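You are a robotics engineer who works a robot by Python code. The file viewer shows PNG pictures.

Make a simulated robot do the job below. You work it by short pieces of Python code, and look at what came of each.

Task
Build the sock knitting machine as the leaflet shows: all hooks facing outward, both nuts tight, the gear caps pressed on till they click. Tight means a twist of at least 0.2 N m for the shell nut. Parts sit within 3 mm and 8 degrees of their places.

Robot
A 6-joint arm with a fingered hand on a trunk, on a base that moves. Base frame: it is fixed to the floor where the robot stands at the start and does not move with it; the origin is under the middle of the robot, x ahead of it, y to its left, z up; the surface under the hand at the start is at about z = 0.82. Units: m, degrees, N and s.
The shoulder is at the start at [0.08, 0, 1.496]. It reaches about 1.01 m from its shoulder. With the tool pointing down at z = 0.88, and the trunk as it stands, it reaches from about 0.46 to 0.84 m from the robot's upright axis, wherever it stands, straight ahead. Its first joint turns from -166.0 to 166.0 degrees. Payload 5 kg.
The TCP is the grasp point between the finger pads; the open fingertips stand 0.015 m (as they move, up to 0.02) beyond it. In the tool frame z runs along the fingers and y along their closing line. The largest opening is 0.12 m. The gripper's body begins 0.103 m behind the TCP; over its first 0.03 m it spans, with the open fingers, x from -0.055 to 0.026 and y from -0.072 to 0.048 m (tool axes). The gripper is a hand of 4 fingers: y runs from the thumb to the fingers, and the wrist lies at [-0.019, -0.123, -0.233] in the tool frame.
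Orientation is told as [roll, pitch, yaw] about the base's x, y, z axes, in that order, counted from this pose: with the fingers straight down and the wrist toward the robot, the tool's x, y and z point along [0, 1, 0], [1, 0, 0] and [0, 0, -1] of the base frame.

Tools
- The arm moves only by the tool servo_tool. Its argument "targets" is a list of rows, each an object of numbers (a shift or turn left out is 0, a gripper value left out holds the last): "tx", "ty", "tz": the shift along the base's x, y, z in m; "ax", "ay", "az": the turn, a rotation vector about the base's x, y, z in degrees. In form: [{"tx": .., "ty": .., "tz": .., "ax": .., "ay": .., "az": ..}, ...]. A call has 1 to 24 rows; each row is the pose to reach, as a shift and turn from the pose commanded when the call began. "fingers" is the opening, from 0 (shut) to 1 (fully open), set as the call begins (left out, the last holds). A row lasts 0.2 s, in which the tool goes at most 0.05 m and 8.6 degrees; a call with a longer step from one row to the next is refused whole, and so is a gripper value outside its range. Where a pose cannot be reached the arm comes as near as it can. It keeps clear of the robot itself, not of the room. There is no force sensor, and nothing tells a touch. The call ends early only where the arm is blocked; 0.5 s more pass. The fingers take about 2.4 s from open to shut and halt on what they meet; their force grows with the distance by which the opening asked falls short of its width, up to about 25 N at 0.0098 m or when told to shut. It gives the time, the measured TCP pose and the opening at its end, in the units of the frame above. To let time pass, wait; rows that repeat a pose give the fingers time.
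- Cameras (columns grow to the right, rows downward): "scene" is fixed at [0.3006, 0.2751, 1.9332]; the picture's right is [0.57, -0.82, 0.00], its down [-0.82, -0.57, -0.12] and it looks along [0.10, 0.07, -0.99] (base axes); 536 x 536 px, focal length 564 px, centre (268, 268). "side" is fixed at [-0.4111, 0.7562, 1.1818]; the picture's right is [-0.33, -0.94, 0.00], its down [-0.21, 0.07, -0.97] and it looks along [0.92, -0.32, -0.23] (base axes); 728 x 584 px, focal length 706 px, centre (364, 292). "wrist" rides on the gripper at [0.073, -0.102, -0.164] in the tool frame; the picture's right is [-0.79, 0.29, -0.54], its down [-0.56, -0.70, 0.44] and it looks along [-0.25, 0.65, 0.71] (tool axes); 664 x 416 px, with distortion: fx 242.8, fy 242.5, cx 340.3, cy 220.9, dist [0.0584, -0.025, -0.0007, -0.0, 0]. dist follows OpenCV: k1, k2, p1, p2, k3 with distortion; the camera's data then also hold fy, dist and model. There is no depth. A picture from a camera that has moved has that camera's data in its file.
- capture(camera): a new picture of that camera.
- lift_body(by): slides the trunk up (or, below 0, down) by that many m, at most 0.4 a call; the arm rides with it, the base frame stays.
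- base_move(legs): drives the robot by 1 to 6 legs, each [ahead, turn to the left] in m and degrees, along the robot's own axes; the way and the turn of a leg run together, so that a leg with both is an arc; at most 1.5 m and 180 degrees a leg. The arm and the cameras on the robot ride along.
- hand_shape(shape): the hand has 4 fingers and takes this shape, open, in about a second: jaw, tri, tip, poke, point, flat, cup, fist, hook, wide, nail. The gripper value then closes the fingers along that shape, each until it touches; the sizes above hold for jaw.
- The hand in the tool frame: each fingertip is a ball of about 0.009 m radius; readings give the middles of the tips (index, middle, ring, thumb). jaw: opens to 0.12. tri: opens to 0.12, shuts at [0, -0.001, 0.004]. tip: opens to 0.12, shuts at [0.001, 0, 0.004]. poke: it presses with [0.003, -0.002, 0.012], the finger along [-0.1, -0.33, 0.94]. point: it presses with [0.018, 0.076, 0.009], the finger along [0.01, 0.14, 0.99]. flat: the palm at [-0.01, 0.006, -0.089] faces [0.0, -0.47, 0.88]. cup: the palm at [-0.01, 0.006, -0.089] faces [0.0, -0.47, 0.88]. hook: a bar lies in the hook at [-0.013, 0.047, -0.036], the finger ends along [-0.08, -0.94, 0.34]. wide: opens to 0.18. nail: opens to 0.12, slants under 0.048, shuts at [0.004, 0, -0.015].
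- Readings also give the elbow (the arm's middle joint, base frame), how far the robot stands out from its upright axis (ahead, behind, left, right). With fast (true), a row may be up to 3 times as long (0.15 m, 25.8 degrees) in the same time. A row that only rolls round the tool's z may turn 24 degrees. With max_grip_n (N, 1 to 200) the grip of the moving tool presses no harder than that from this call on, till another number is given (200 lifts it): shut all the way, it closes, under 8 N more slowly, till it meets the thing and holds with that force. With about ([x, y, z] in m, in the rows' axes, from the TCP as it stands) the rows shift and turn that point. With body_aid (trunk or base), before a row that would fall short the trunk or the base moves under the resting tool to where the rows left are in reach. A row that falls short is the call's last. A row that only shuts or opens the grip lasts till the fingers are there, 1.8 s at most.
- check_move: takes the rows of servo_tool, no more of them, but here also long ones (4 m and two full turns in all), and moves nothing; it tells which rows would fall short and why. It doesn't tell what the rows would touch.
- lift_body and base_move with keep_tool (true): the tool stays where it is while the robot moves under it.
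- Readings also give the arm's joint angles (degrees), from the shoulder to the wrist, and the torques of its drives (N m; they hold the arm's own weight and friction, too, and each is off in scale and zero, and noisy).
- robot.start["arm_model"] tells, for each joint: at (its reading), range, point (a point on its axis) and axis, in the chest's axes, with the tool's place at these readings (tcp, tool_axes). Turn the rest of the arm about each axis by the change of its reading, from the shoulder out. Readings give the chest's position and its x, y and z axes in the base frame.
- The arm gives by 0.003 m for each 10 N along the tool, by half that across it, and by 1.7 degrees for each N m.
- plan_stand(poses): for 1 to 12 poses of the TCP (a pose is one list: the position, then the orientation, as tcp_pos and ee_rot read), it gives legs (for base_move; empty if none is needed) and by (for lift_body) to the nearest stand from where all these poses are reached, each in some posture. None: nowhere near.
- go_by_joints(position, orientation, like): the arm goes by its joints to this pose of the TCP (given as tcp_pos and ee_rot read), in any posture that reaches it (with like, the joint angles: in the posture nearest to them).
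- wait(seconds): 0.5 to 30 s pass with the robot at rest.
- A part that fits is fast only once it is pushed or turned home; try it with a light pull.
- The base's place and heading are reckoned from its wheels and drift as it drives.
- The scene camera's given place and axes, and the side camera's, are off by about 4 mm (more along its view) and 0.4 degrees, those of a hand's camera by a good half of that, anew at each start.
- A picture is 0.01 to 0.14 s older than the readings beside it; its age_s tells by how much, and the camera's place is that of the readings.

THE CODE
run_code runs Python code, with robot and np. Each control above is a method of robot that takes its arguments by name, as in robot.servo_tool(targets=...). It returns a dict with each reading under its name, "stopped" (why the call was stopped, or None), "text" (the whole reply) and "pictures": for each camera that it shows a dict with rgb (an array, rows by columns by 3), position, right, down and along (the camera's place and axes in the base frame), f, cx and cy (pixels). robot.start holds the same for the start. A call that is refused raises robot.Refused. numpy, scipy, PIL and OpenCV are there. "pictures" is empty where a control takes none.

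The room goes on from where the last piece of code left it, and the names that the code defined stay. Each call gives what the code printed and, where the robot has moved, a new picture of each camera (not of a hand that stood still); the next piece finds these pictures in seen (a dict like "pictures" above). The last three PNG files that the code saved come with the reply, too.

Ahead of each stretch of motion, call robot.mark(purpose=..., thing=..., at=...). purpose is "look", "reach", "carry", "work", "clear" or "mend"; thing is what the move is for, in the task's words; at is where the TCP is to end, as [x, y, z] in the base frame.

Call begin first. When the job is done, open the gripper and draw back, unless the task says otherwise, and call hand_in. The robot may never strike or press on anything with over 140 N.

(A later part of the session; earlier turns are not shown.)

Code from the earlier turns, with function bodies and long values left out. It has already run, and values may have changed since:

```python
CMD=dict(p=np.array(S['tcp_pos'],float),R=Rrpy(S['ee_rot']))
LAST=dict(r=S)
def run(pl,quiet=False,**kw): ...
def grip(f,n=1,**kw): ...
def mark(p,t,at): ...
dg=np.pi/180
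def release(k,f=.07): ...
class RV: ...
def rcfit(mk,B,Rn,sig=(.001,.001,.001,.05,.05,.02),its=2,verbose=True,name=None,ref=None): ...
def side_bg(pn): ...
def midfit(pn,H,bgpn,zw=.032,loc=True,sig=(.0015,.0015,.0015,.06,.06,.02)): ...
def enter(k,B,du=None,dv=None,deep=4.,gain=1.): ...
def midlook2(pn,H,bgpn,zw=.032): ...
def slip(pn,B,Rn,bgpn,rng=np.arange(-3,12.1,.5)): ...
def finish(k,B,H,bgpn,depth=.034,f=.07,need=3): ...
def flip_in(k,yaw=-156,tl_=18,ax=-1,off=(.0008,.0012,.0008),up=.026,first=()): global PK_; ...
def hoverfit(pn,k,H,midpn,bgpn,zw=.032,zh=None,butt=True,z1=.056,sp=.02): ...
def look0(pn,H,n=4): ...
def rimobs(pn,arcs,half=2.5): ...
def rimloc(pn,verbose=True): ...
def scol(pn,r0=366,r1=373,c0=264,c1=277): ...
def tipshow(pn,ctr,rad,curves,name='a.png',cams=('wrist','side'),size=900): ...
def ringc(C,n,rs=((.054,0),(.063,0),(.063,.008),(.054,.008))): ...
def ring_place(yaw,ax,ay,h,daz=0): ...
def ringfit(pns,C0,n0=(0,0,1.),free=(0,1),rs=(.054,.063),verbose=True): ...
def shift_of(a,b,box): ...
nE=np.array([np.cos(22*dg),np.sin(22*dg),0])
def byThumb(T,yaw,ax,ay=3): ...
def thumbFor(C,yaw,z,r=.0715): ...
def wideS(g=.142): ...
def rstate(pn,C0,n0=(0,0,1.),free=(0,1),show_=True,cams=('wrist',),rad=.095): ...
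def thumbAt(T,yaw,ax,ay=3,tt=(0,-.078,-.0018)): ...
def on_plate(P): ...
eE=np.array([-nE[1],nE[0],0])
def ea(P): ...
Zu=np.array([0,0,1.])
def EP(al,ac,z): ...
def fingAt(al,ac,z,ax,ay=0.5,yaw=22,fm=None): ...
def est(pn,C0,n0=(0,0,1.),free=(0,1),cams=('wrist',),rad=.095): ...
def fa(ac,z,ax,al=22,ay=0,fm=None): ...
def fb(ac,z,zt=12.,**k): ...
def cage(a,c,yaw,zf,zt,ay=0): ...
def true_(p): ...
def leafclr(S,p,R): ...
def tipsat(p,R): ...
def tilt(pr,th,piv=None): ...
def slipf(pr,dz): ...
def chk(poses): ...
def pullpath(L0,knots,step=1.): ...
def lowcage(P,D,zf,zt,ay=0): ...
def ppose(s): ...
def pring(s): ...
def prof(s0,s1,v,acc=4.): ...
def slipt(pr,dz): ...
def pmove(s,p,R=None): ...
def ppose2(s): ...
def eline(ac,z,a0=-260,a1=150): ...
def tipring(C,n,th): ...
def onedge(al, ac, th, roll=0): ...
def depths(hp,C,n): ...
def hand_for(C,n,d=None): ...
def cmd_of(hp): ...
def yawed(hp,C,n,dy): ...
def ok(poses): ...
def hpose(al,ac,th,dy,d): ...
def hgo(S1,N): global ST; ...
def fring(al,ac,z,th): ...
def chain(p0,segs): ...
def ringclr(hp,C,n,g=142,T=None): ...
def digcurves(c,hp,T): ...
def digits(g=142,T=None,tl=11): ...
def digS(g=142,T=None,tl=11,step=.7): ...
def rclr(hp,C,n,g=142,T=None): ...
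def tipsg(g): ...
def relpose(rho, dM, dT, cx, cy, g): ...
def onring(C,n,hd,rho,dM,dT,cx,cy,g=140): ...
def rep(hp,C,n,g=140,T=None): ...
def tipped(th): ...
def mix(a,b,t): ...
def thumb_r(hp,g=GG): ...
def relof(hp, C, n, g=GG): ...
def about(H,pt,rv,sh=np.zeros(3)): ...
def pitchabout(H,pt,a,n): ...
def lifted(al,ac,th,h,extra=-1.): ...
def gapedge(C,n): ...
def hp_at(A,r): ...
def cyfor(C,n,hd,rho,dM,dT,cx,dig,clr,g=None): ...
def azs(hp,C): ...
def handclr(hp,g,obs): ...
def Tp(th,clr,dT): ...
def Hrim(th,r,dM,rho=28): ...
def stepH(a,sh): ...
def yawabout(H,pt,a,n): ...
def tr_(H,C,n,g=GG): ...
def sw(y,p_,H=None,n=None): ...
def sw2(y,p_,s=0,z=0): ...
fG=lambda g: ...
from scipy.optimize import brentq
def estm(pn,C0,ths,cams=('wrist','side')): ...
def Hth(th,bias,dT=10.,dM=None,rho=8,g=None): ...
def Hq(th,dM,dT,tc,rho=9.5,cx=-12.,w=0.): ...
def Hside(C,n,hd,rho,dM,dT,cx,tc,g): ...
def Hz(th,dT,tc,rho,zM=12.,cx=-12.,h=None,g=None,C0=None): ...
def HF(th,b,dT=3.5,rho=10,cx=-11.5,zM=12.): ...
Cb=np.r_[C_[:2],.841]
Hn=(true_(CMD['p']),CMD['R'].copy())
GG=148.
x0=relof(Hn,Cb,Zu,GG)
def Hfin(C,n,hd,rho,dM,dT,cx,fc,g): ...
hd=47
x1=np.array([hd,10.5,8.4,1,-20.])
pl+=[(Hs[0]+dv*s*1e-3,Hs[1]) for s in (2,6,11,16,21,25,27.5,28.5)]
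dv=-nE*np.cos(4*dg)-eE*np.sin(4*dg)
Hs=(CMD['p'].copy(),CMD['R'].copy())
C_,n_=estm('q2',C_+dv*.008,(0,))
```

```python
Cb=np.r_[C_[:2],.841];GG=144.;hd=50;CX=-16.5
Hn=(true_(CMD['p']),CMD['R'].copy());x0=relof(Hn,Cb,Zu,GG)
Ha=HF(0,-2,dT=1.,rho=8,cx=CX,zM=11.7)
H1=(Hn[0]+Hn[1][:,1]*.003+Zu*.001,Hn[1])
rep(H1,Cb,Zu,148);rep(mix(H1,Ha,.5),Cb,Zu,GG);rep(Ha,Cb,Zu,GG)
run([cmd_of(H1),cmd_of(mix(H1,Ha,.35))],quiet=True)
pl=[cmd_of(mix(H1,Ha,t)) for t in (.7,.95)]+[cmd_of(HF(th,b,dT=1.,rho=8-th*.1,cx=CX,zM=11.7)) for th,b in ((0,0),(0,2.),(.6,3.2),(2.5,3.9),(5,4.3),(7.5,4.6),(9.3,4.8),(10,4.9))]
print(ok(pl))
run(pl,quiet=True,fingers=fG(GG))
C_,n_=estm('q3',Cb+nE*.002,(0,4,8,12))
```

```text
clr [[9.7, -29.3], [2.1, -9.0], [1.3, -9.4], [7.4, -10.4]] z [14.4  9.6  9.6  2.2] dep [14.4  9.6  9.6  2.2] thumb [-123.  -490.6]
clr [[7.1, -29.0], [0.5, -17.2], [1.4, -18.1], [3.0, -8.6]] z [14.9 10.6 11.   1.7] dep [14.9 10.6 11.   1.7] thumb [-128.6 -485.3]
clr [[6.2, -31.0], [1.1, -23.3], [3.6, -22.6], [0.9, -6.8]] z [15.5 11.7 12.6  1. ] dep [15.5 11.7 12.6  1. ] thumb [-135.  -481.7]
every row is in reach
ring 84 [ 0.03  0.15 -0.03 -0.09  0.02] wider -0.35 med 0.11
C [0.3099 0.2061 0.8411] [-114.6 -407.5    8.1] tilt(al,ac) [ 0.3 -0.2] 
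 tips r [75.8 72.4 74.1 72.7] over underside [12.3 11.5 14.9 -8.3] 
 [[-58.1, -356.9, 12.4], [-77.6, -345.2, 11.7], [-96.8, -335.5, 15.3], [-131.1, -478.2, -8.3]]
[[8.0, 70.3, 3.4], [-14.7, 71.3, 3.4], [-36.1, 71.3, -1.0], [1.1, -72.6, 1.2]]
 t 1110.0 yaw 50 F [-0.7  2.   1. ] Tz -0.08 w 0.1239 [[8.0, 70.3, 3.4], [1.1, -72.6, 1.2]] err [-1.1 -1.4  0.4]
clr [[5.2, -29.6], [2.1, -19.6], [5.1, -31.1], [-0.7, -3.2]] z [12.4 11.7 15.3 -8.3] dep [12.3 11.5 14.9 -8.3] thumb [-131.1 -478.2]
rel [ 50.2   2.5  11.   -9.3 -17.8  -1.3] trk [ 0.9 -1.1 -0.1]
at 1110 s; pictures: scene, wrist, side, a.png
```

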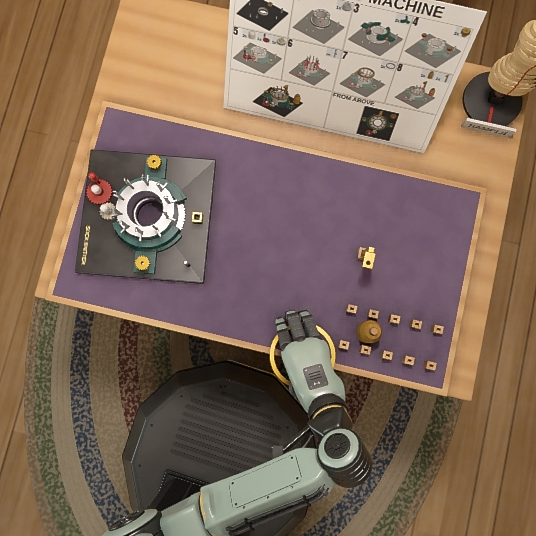

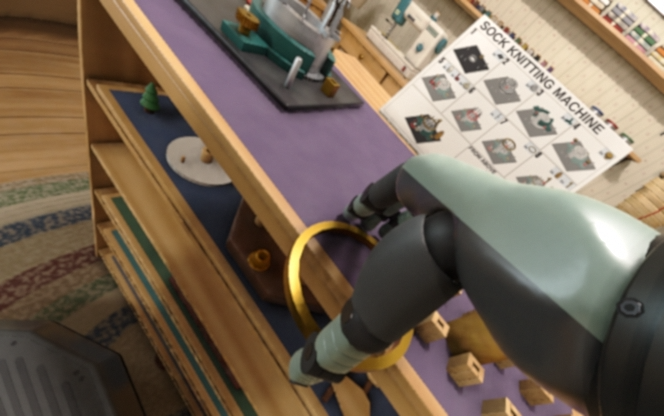

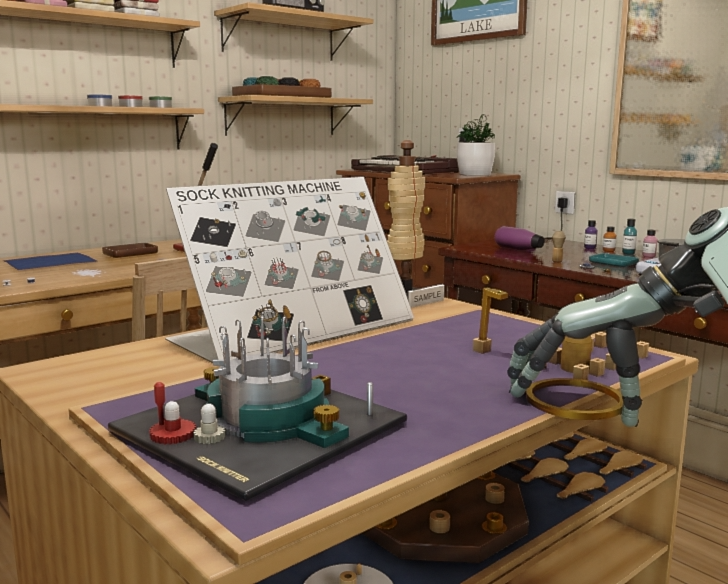

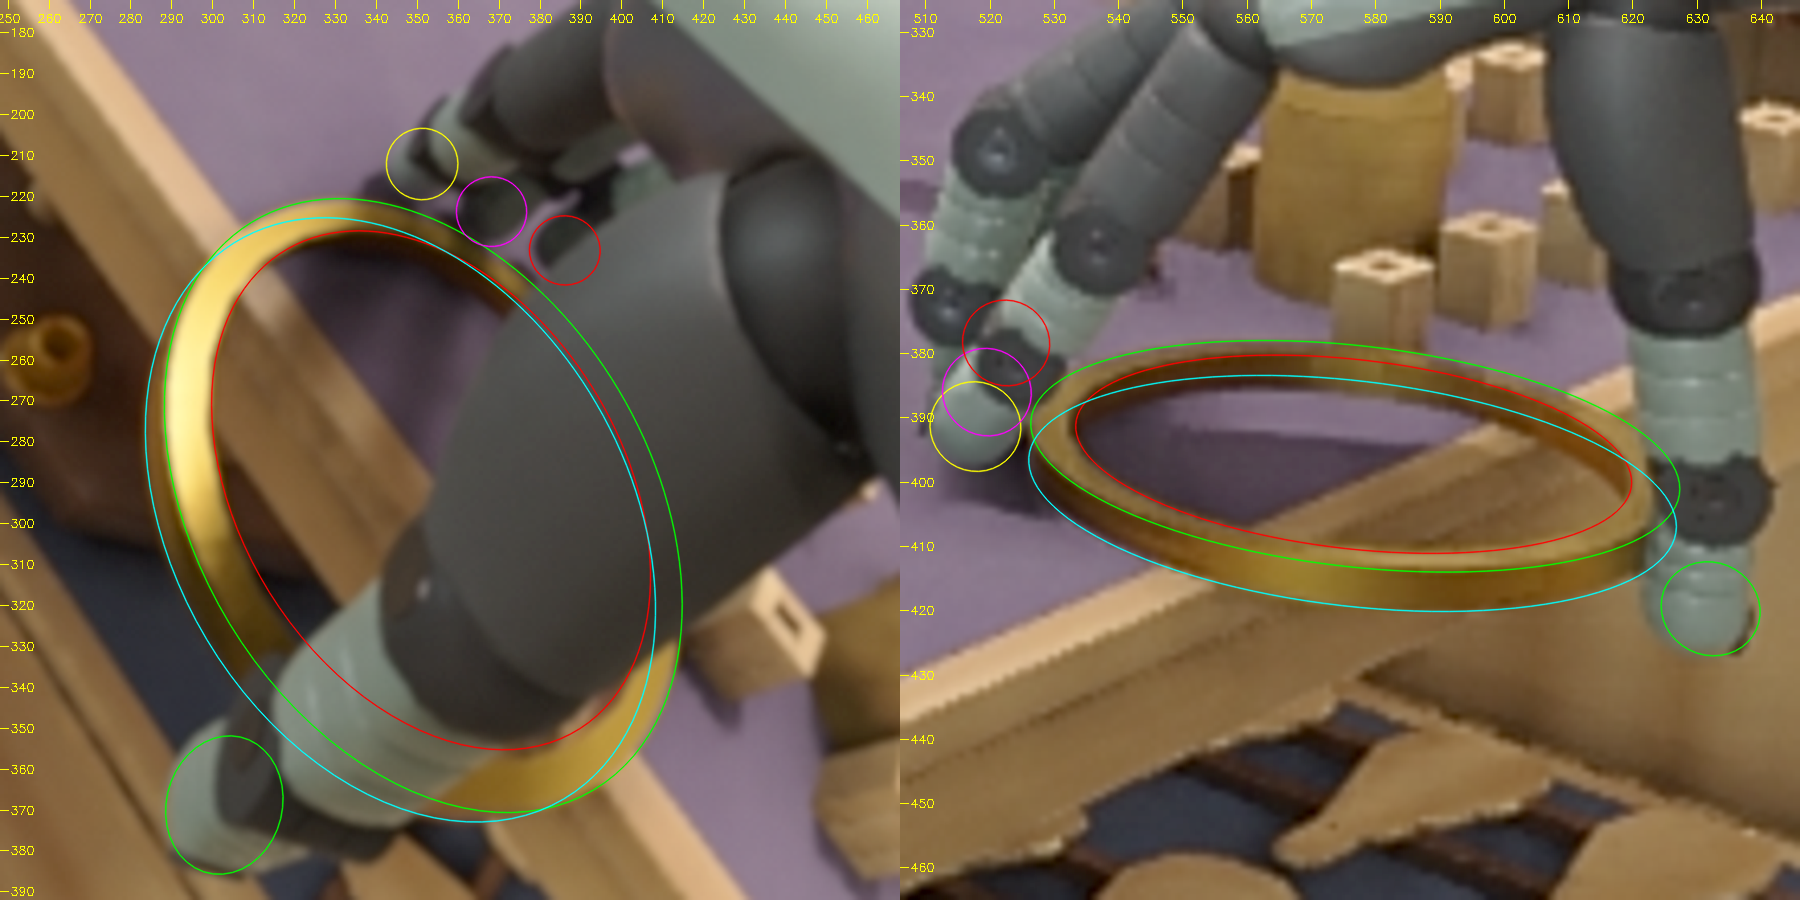

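```python
Cb=np.r_[C_[:2],.841];Hn=(true_(CMD['p']),CMD['R'].copy());x0=relof(Hn,Cb,Zu,GG);print(np.round(x0,1))
x1=np.array([48,10.5,8.4,4,-24.]);pl=[]
for t,fc in ((.08,2.3),(.3,1.5),(.6,1.2),(.85,1),(1,.5)):
    x=x0[:5]+(x1-x0[:5])*t;H,cy=Hfin(Cb,Zu,*x,fc,GG);pl.append(cmd_of(H));rep(H,Cb,Zu,GG)
Ct=EP(ea(Cb)[0]-1.8,-412.,8);Ht_,cy=Hfin(Ct,Zu,*x1,-.9,GG);print(cy,np.round((Ht_[0]-H[0])*1e3,1))
pl+=[cmd_of(mix(H,Ht_,t)) for t in (.3,.65,.9,1)]
run(pl,quiet=True)
C_,n_=estm('q4',Ct,(0,))
```

```text
[ 50.4   2.3  11.7  -9.7 -16.9  -2.5]
clr [[6.5, -31.1], [2.3, -18.9], [5.1, -27.8], [-1.3, -5.5]] z [13.2 11.4 14.3 -8.6] dep [13.2 11.4 14.3 -8.6] thumb [-132.3 -477.5]
clr [[6.4, -31.3], [1.5, -16.1], [3.7, -23.9], [0.0, -5.8]] z [13.2 10.7 12.9 -5.6] dep [13.2 10.7 12.9 -5.6] thumb [-130.7 -479.5]
clr [[6.9, -30.2], [1.2, -10.4], [2.4, -15.8], [1.3, -8.0]] z [13.2  9.7 10.9 -1.5] dep [13.2  9.7 10.9 -1.5] thumb [-128.2 -481.4]
clr [[7.3, -29.2], [1.0, -5.5], [1.5, -7.6], [2.6, -10.0]] z [13.1  8.9  9.3  1.9] dep [13.1  8.9  9.3  1.9] thumb [-126.  -482.9]
clr [[7.2, -29.3], [0.5, -2.6], [0.6, -2.1], [3.9, -11.8]] z [13.1  8.4  8.3  4. ] dep [13.1  8.4  8.3  4. ] thumb [-124.9 -484.2]
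3.105626729464651 [-4.5 -4.4  0. ]
ring 76 [ 0.16  0.04 -0.07  0.03 -0.03] wider -0.37 med 0.16
C [0.3079 0.2033 0.8408] [-116.4 -410.4    7.8] tilt(al,ac) [ 0.3 -0.2] 
 tips r [74.6 70.3 70.2 79.5] over underside [12.5  9.   8.4  4.6] 
 [[-56.9, -365.4, 12.1], [-74.8, -353.7, 8.8], [-95.2, -343.5, 8.4], [-126.7, -489.2, 4.3]]
[[8.0, 70.3, 3.4], [-13.5, 72.8, 2.9], [-36.0, 73.1, -0.8], [-0.4, -71.7, 1.0]]
 t 1112.0 yaw 48 F [ 0.3 -2.9  0.9] Tz -0.12 w 0.1234 [[8.0, 70.3, 3.4], [-0.4, -71.7, 1.0]] err [-0.1 -0.6 -0.2]
clr [[4.4, -29.9], [-0.5, -7.7], [-0.7, -3.3], [6.0, -12.5]] z [12.1  8.8  8.4  4.3] dep [12.5  9.   8.4  4.6] thumb [-126.7 -489.2]
rel [ 47.9  10.9   7.8   3.4 -25.4   3.9] trk [0.5 0.7 1. ]
at 1112 s; pictures: scene, wrist, side, a.png
```

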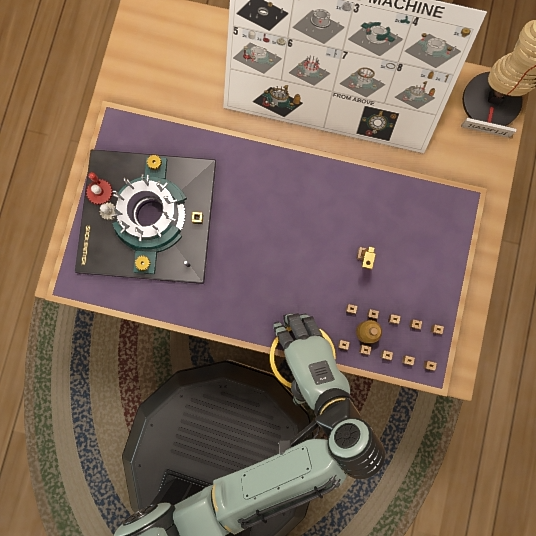

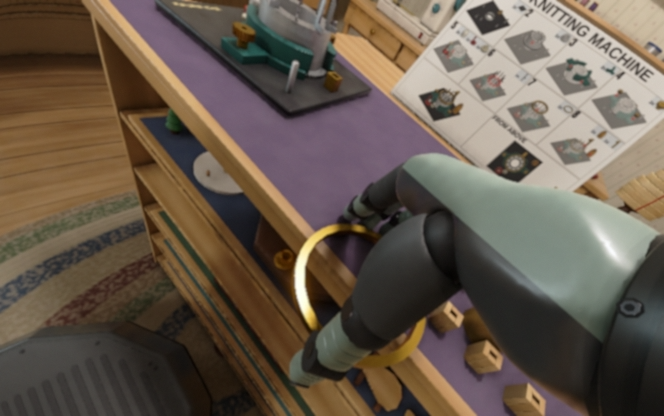

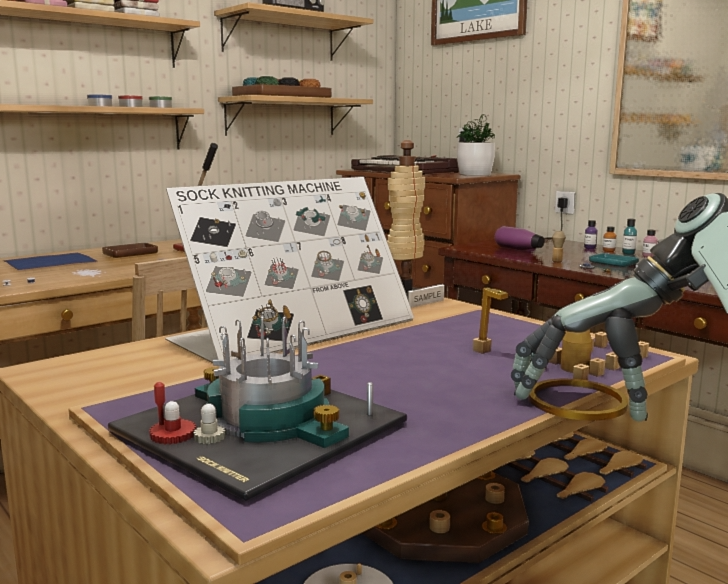

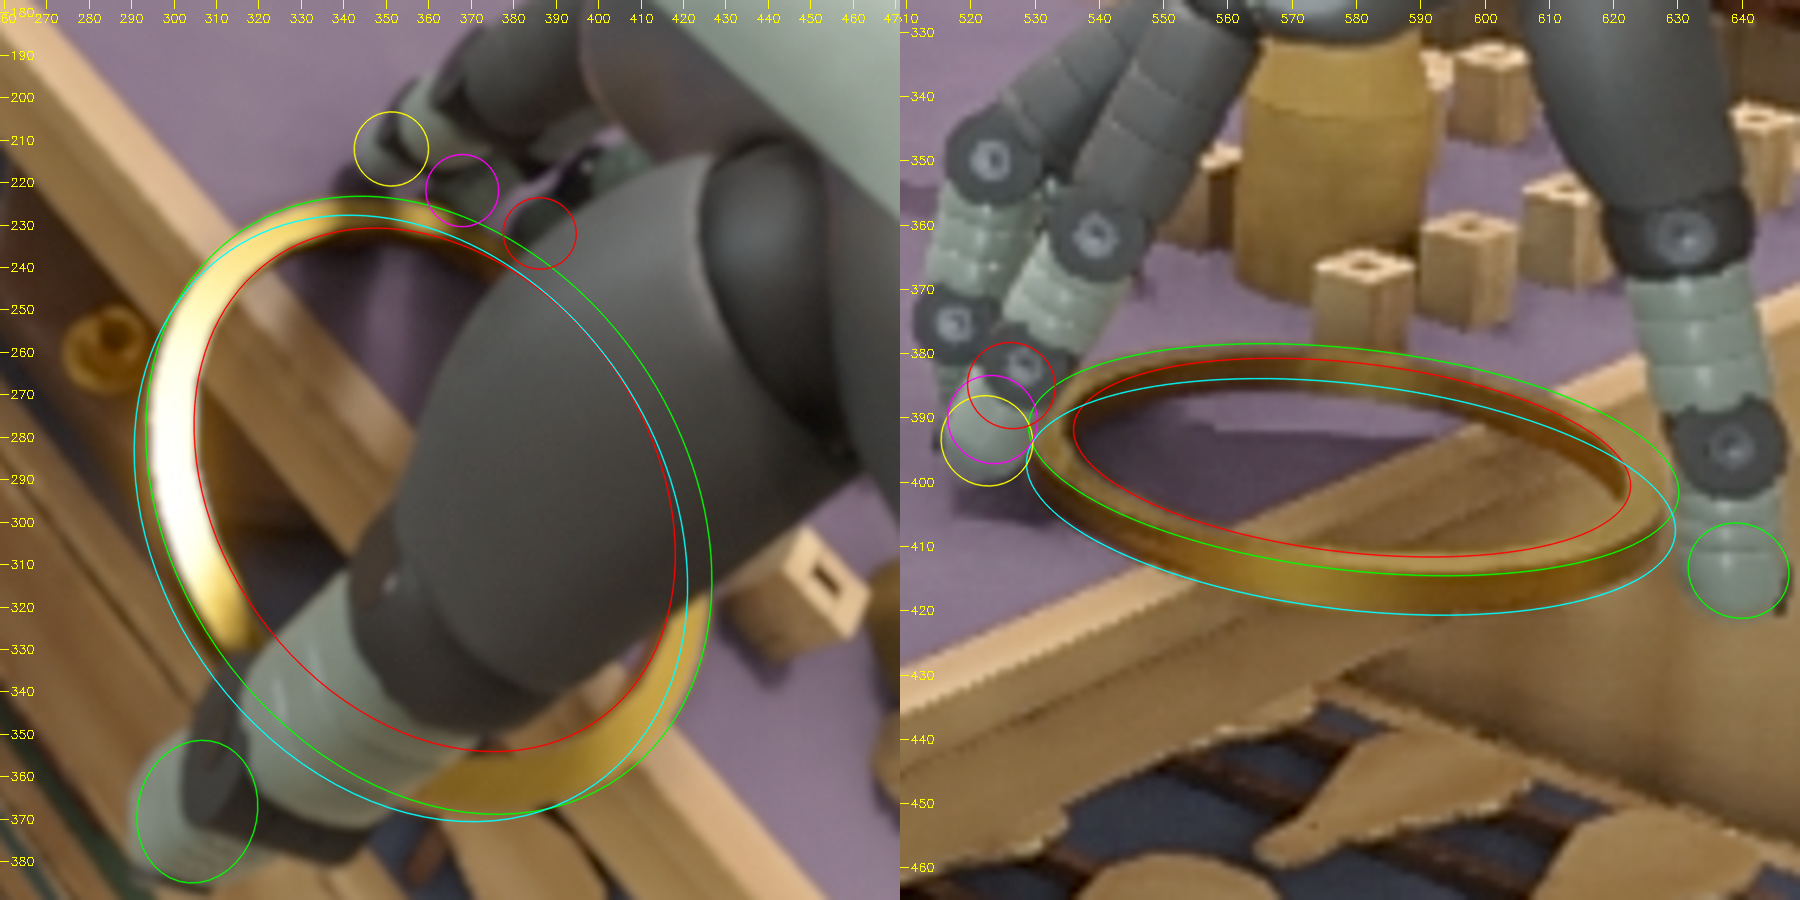

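```python
Hs=(CMD['p'].copy(),CMD['R'].copy());dv=-nE*np.cos(22*dg)-eE*np.sin(22*dg)
run([(Hs[0]+dv*s*1e-3,Hs[1]) for s in (1.4,2.4)],quiet=True)
Cb=np.r_[(C_+dv*.0022)[:2],.841];hd=49
H1=(true_(CMD['p']),CMD['R']);Ha=HF(0,-1.2,dT=5.,rho=14,cx=-21,zM=11.)
rep(Ha,Cb,Zu,GG)
H2=(H1[0]+H1[1][:,1]*.002+Zu*.0007,H1[1])
run([cmd_of(H2)]+[cmd_of(mix(H2,Ha,t)) for t in (.4,.8,1)],quiet=True)
C_,n_=estm('q5',Cb,(0,))
```

```text
clr [[11.2, -32.5], [4.2, -20.8], [4.7, -13.3], [0.1, -9.9]] z [18.5 12.4 11.   5. ] dep [18.5 12.4 11.   5. ] thumb [-129.9 -484.7]
ring 71 [-0.02 -0.02 -0.01 -0.   -0.05] wider -0.02 med 0.08
C [0.3068 0.2013 0.8407] [-117.9 -412.1    7.7] tilt(al,ac) [0.3 0.5] 
 tips r [76.2 71.3 72.9 74.8] over underside [19.9 15.2 14.2  7.2] 
 [[-59.6, -363.0, 19.0], [-78.7, -352.5, 14.2], [-97.3, -342.1, 13.3], [-130.4, -485.8, 7.5]]
[[8.0, 70.3, 3.4], [-14.3, 70.8, 2.8], [-35.2, 71.7, -1.4], [-0.4, -71.7, 1.0]]
 t 1114.0 yaw 48 F [ 0.3 -0.2 -1.5] Tz -0.10 w 0.123 [[8.0, 70.3, 3.4], [-0.4, -71.7, 1.0]] err [-1.4 -2.9  1. ]
clr [[9.8, -41.3], [3.0, -39.4], [3.7, -31.2], [2.0, -9.3]] z [19.  14.2 13.3  7.5] dep [19.9 15.2 14.2  7.2] thumb [-130.4 -485.8]
rel [ 48.4  14.1  14.1   6.  -21.8   0.3] trk [ 0.3 -1.4 -1.1]
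at 1114 s; pictures: scene, wrist, side, a.png
```

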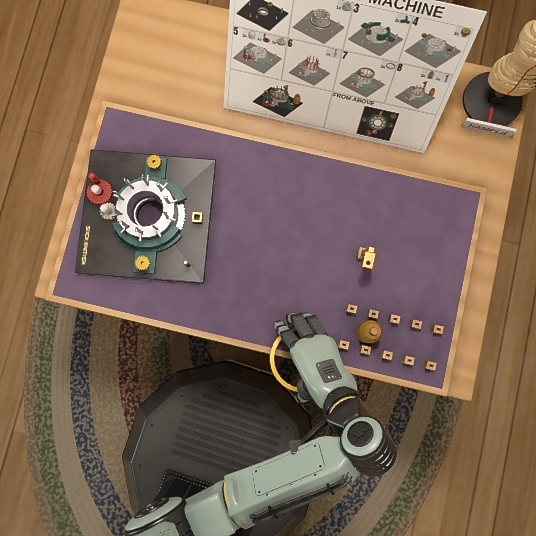

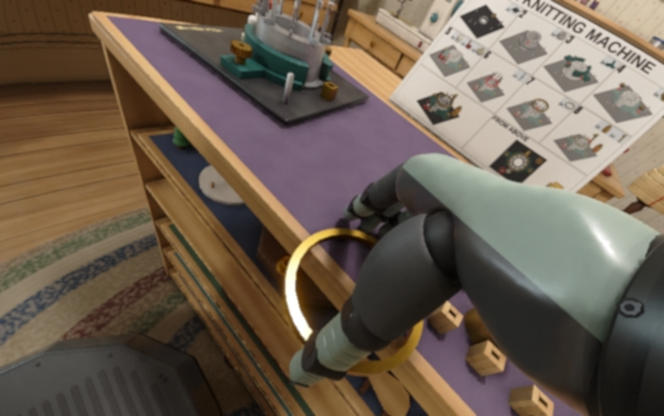

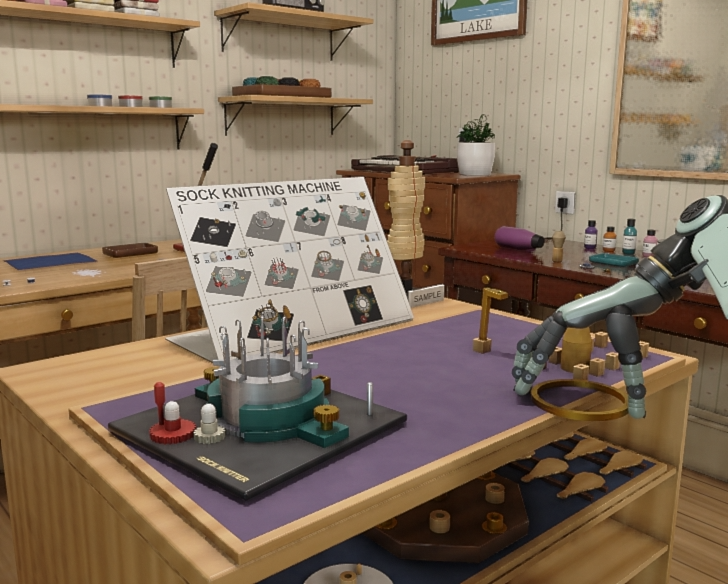

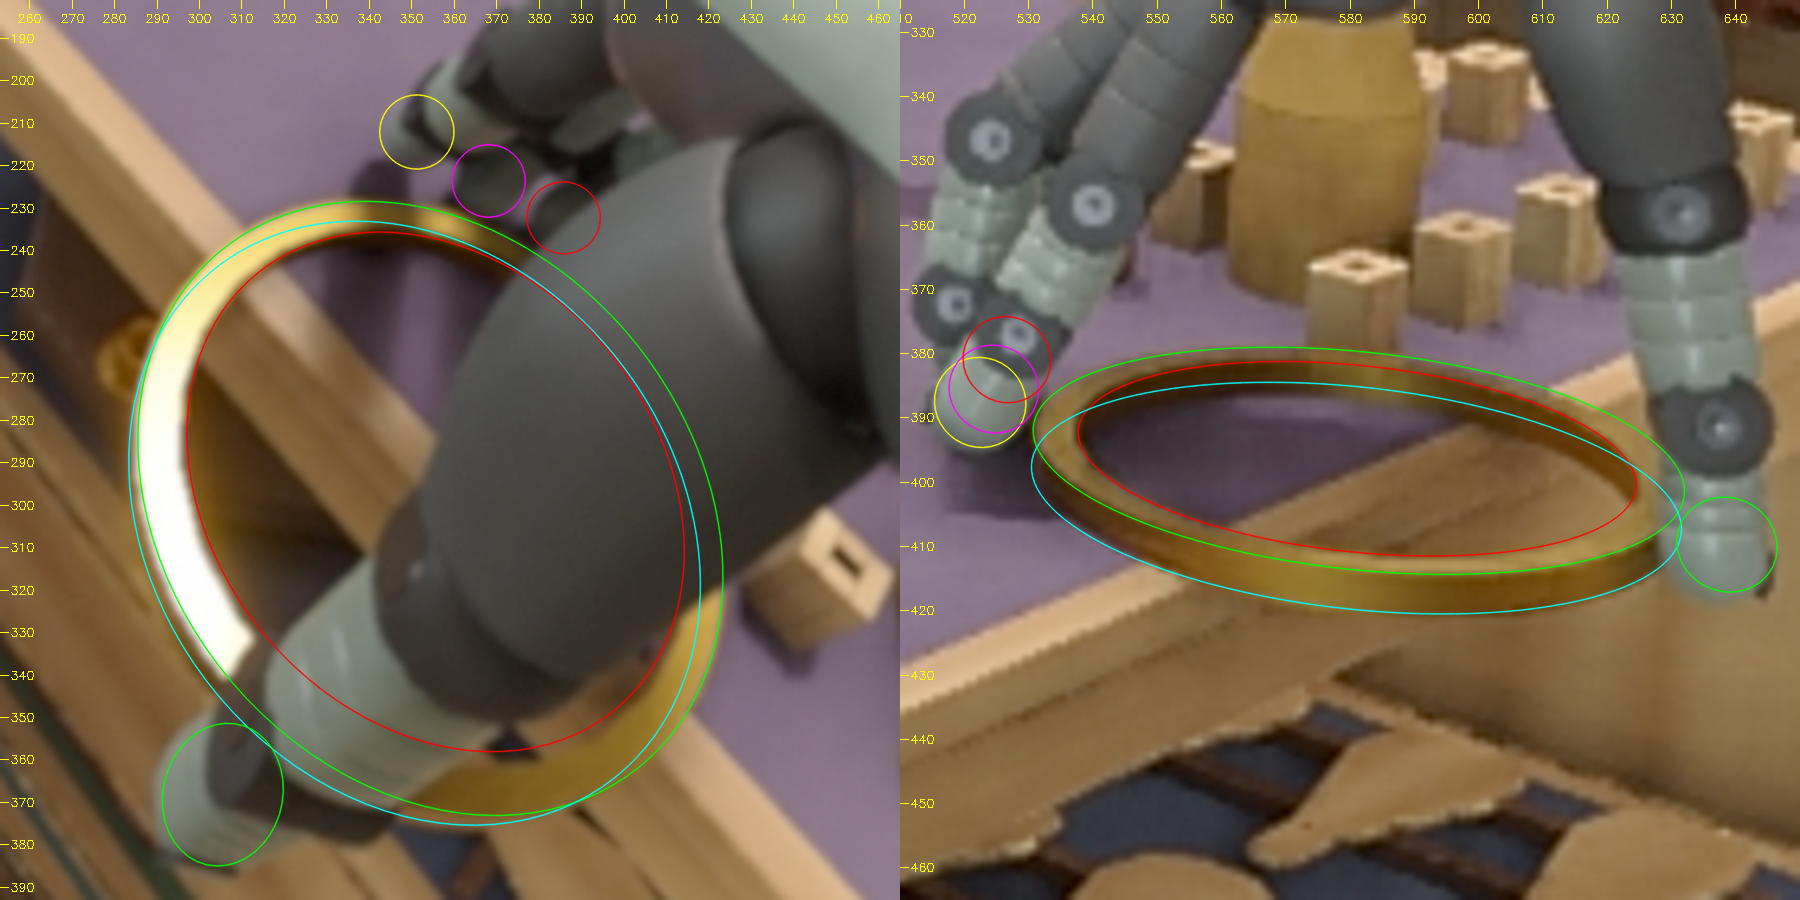

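```python
Cb=np.r_[C_[:2],.841]
def HG(th,b,dT=4.,zM=10.8):
    global hd
    cx=np.interp(th,[0,6,17],[-21,-21,-16.5]);hd=32.3+np.degrees(np.arcsin(-cx/73));rho=np.interp(th,[0,6,17],[14,13,6.5])
    return HF(th,b,dT=dT,rho=rho,cx=cx,zM=zM)
pl=[cmd_of(HG(th,b,dT)) for th,b,dT in ((0,.5,5),(0,1.9,4.5),(1,2.6,4),(3,3.,4),(5.5,3.3,4),(8,3.5,4),(9,3.6,4))]
run(pl,quiet=True)
C_,n_=estm('q6',Cb+nE*.001,(0,4,8,12))
```

```text
ring 76 [-0.49  0.05  0.09 -0.19  0.19] wider -0.34 med 0.12
C [0.3054 0.2018 0.842 ] [-116.9 -413.2    9. ] tilt(al,ac) [ 0.  -9.6] 
 tips r [79.4 74.9 77.  72.3] over underside [ 2.3 -1.6 -1.7  4.7] 
 [[-59.1, -358.5, 12.5], [-78.7, -348.1, 10.4], [-97.5, -338.1, 12.0], [-128.9, -482.9, -6.2]]
[[8.0, 70.3, 3.4], [-14.3, 70.8, 2.8], [-35.2, 71.7, -1.4], [0.1, -73.3, 1.3]]
 t 1115.8 yaw 48 F [-0.6  1.8  0.1] Tz -0.11 w 0.1244 [[8.0, 70.3, 3.4], [0.1, -73.3, 1.3]] err [-0.1 -2.2  1.6]
clr [[4.6, -23.2], [4.1, 7.5], [6.2, 6.7], [-1.4, -14.0]] z [12.5 10.4 12.  -6.2] dep [ 2.3 -1.6 -1.7  4.7] thumb [-128.9 -482.9]
rel [ 47.8  11.5  -2.8   3.7 -19.8  -3.9] trk [ 0.6 -1.   1.1]
at 1116 s; pictures: scene, wrist, side, a.png
```

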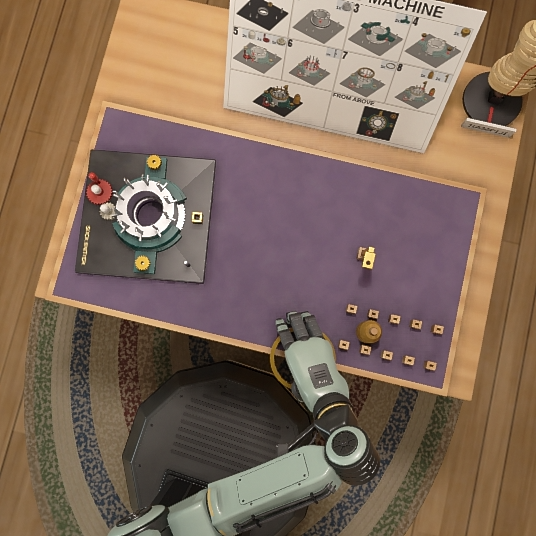

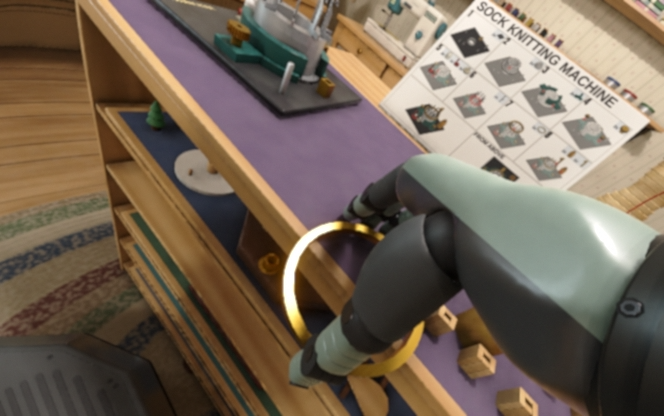

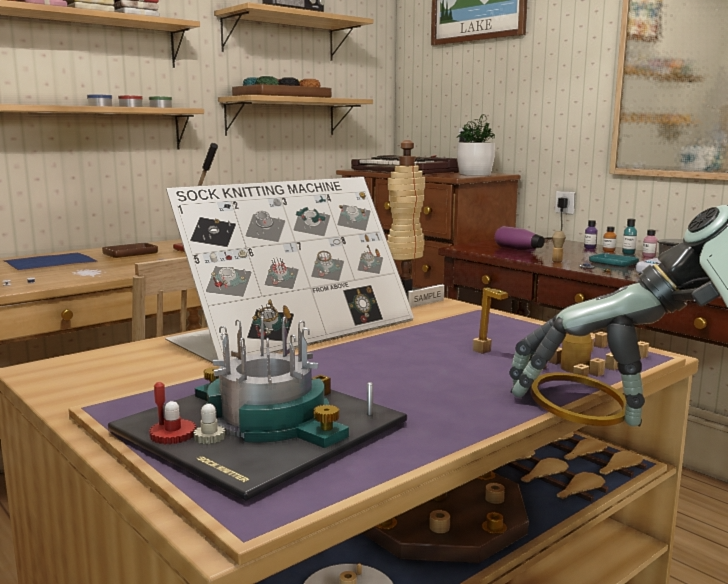

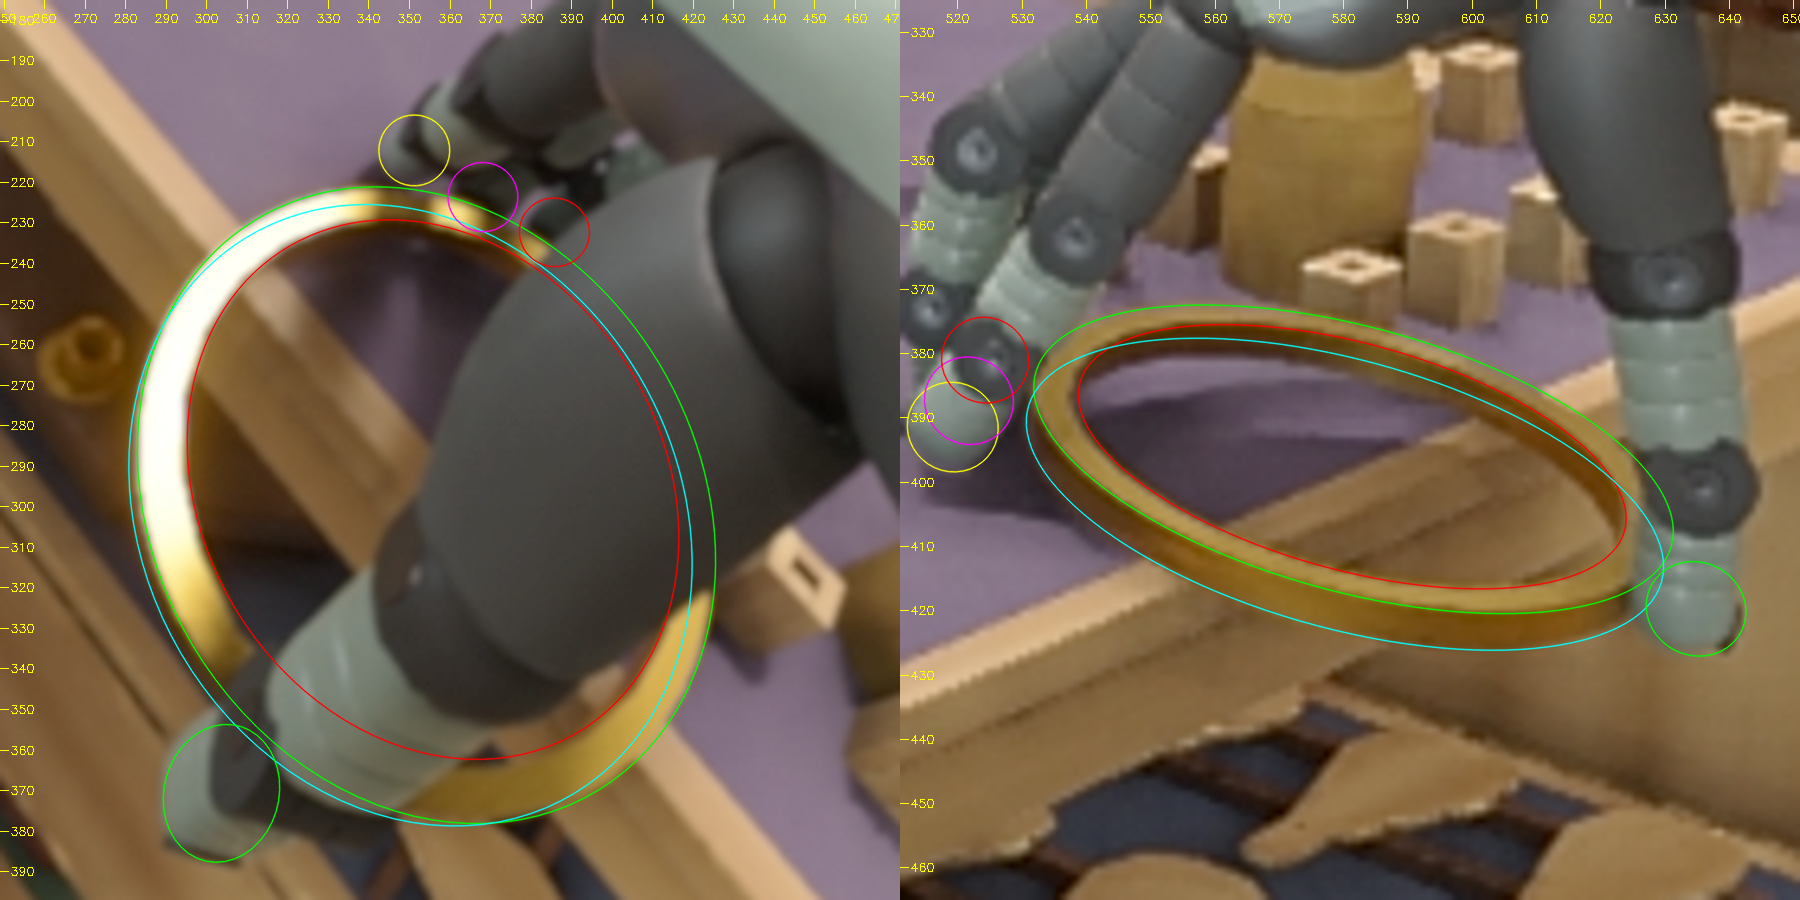

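```python
pl=[cmd_of(HG(th,b,4,zM=11.3)) for th,b in ((10,3.9),(12,4.4),(14,4.9),(15.4,5.3),(16,5.5))]
print(ok(pl))
run(pl,quiet=True)
C_,n_=estm('q7',C_,(8,12,16,20))
```

```text
every row is in reach
ring 66 [ 0.31  0.03 -0.03  0.16 -0.34] wider -0.19 med 0.17
C [0.3071 0.2016 0.8425] [-117.7 -411.7    9.5] tilt(al,ac) [  0.3 -16.9] 
 tips r [77.2 73.1 76.1 72.3] over underside [-6.4 -9.1 -8.1  7.3] 
 [[-65.0, -353.5, 12.1], [-85.2, -344.0, 12.3], [-104.3, -335.3, 16.1], [-129.8, -479.7, -12.1]]
[[8.0, 70.3, 3.4], [-14.3, 70.8, 2.8], [-35.2, 71.7, -1.4], [0.1, -73.3, 1.3]]
 t 1116.8 yaw 46 F [-0.7  2.5  0.2] Tz -0.14 w 0.1237 [[8.0, 70.3, 3.4], [0.1, -73.3, 1.3]] err [-0.8 -2.8 -1.8]
clr [[0.6, -22.1], [5.6, 37.9], [7.5, 30.8], [-0.8, -16.9]] z [ 12.1  12.3  16.1 -12.1] dep [-6.4 -9.1 -8.1  7.3] thumb [-129.8 -479.7]
rel [ 45.6   8.4 -10.4   6.2 -17.3  -3. ] trk [-0.6 -0.7 -0.8]
at 1117 s; pictures: scene, wrist, side, a.png
```

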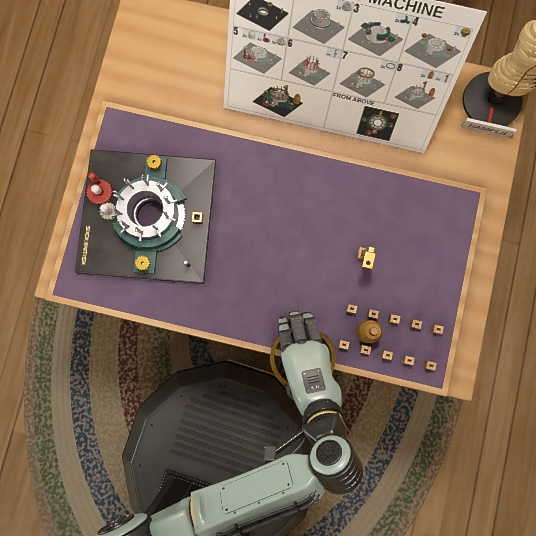

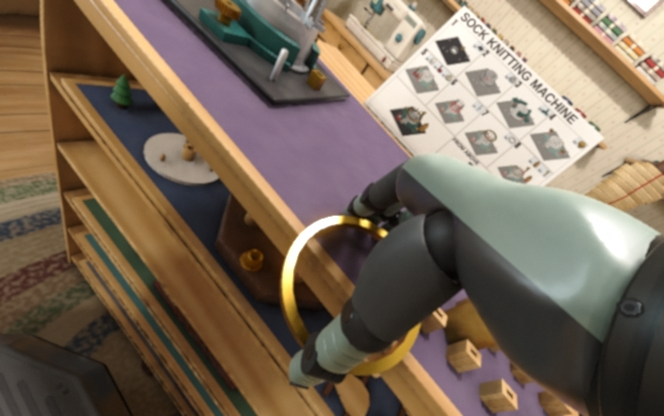

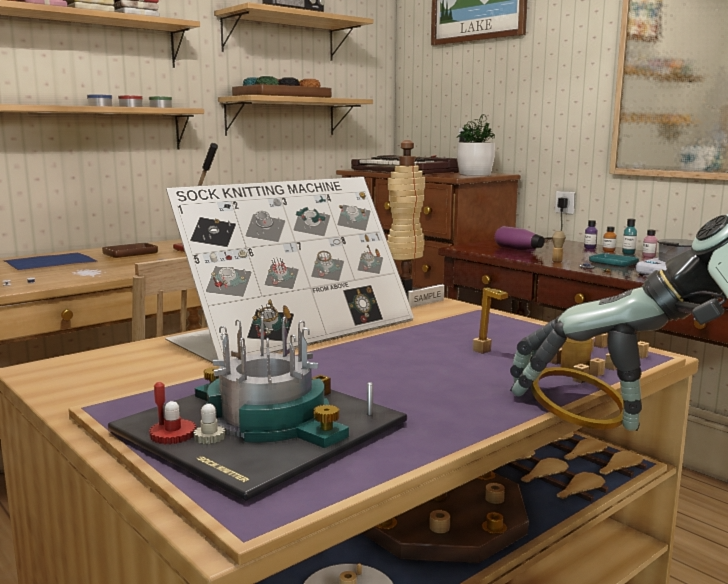

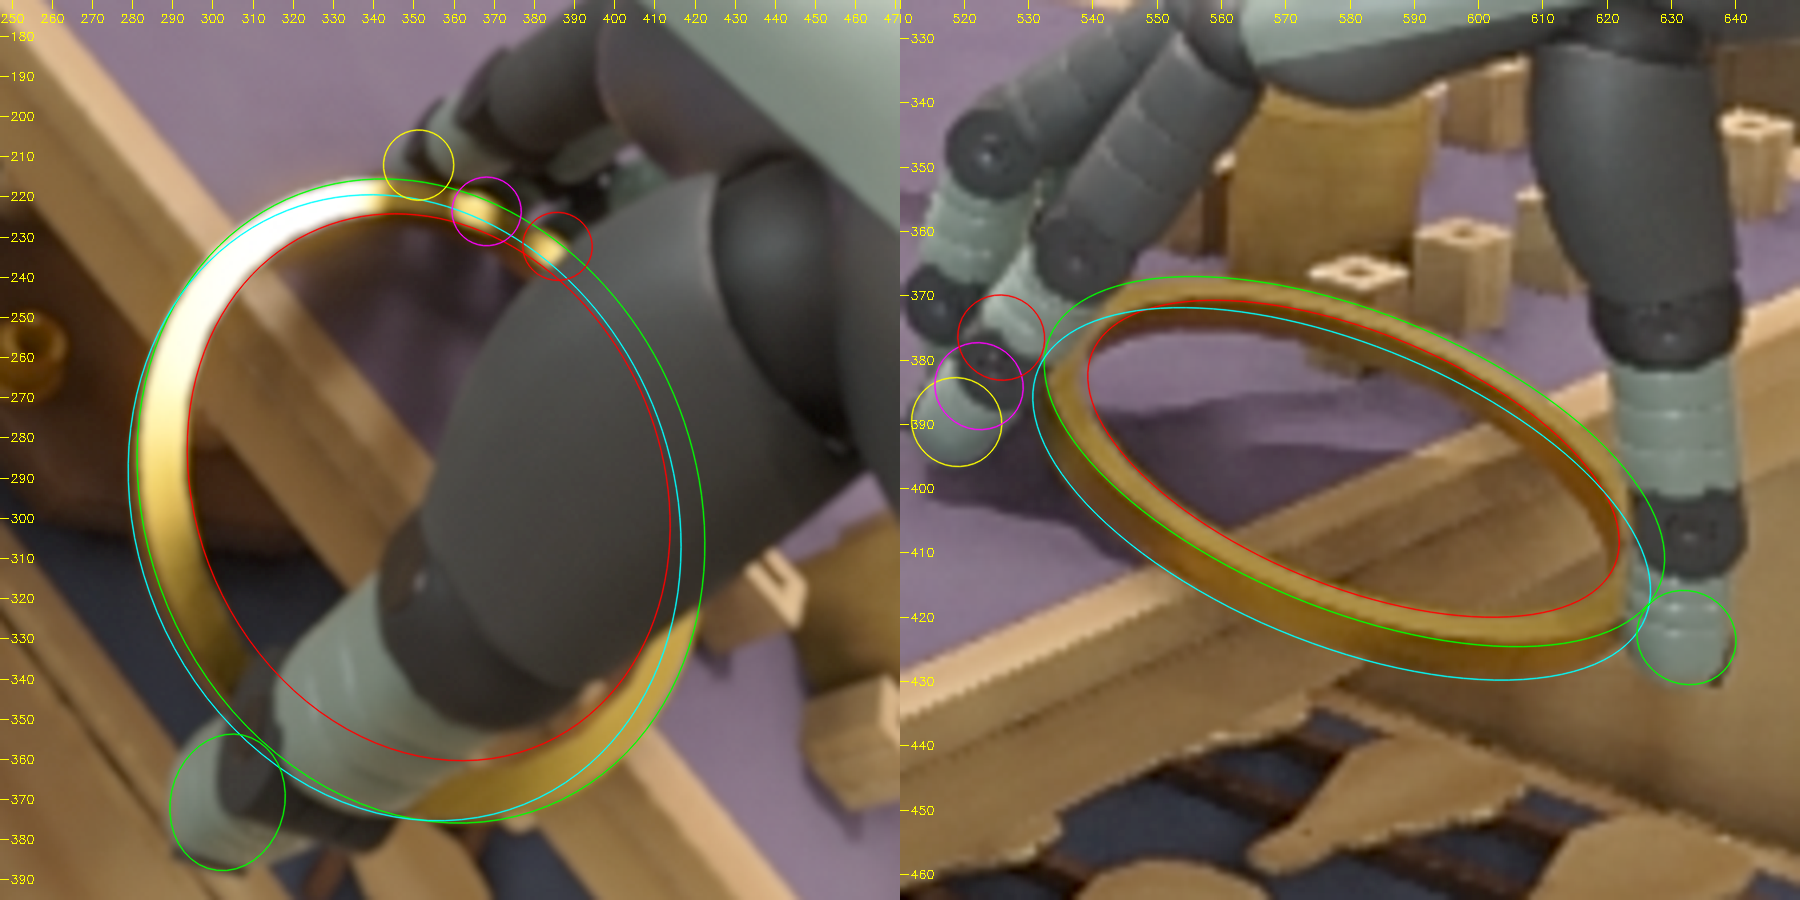

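```python
Cr,nr=C_.copy(),n_.copy()
grip(.58,3,max_grip_n=8,quiet=True)
C_,n_=estm('q8',Cr,(14,18,22,26))
```

```text
ring 60 [0.02 0.09 0.04 0.05 0.01] wider -0.04 med 0.16
C [0.3071 0.2028 0.8434] [-116.6 -411.3   10.4] tilt(al,ac) [  0.2 -15.8] 
 tips r [68.1 64.1 65.2 70.9] over underside [-5.6 -9.2 -6.5  6.7] 
 [[-67.3, -362.4, 10.1], [-88.0, -351.4, 9.5], [-106.8, -345.4, 14.2], [-126.9, -478.4, -10.1]]
[[8.2, 61.6, 5.1], [-15.1, 63.1, 5.5], [-34.7, 61.9, 0.1], [0.8, -70.1, 1.4]]
 t 1117.9 yaw 46 F [-1.2  4.4  2.4] Tz -0.25 w 0.1094 [[8.2, 61.6, 5.1], [0.8, -70.1, 1.4]] err [-0.  -4.4  0.4]
clr [[-7.8, -23.9], [-1.6, 39.2], [-2.5, 38.1], [-2.3, -15.6]] z [ 10.1   9.5  14.2 -10.1] dep [-5.6 -9.2 -6.5  6.7] thumb [-126.9 -478.4]
rel [ 45.5   7.8  -8.3   5.8 -17.6  -1.6] trk [ 0.7 -1.2 -2.3]
at 1118 s; pictures: scene, wrist, side, a.png
```

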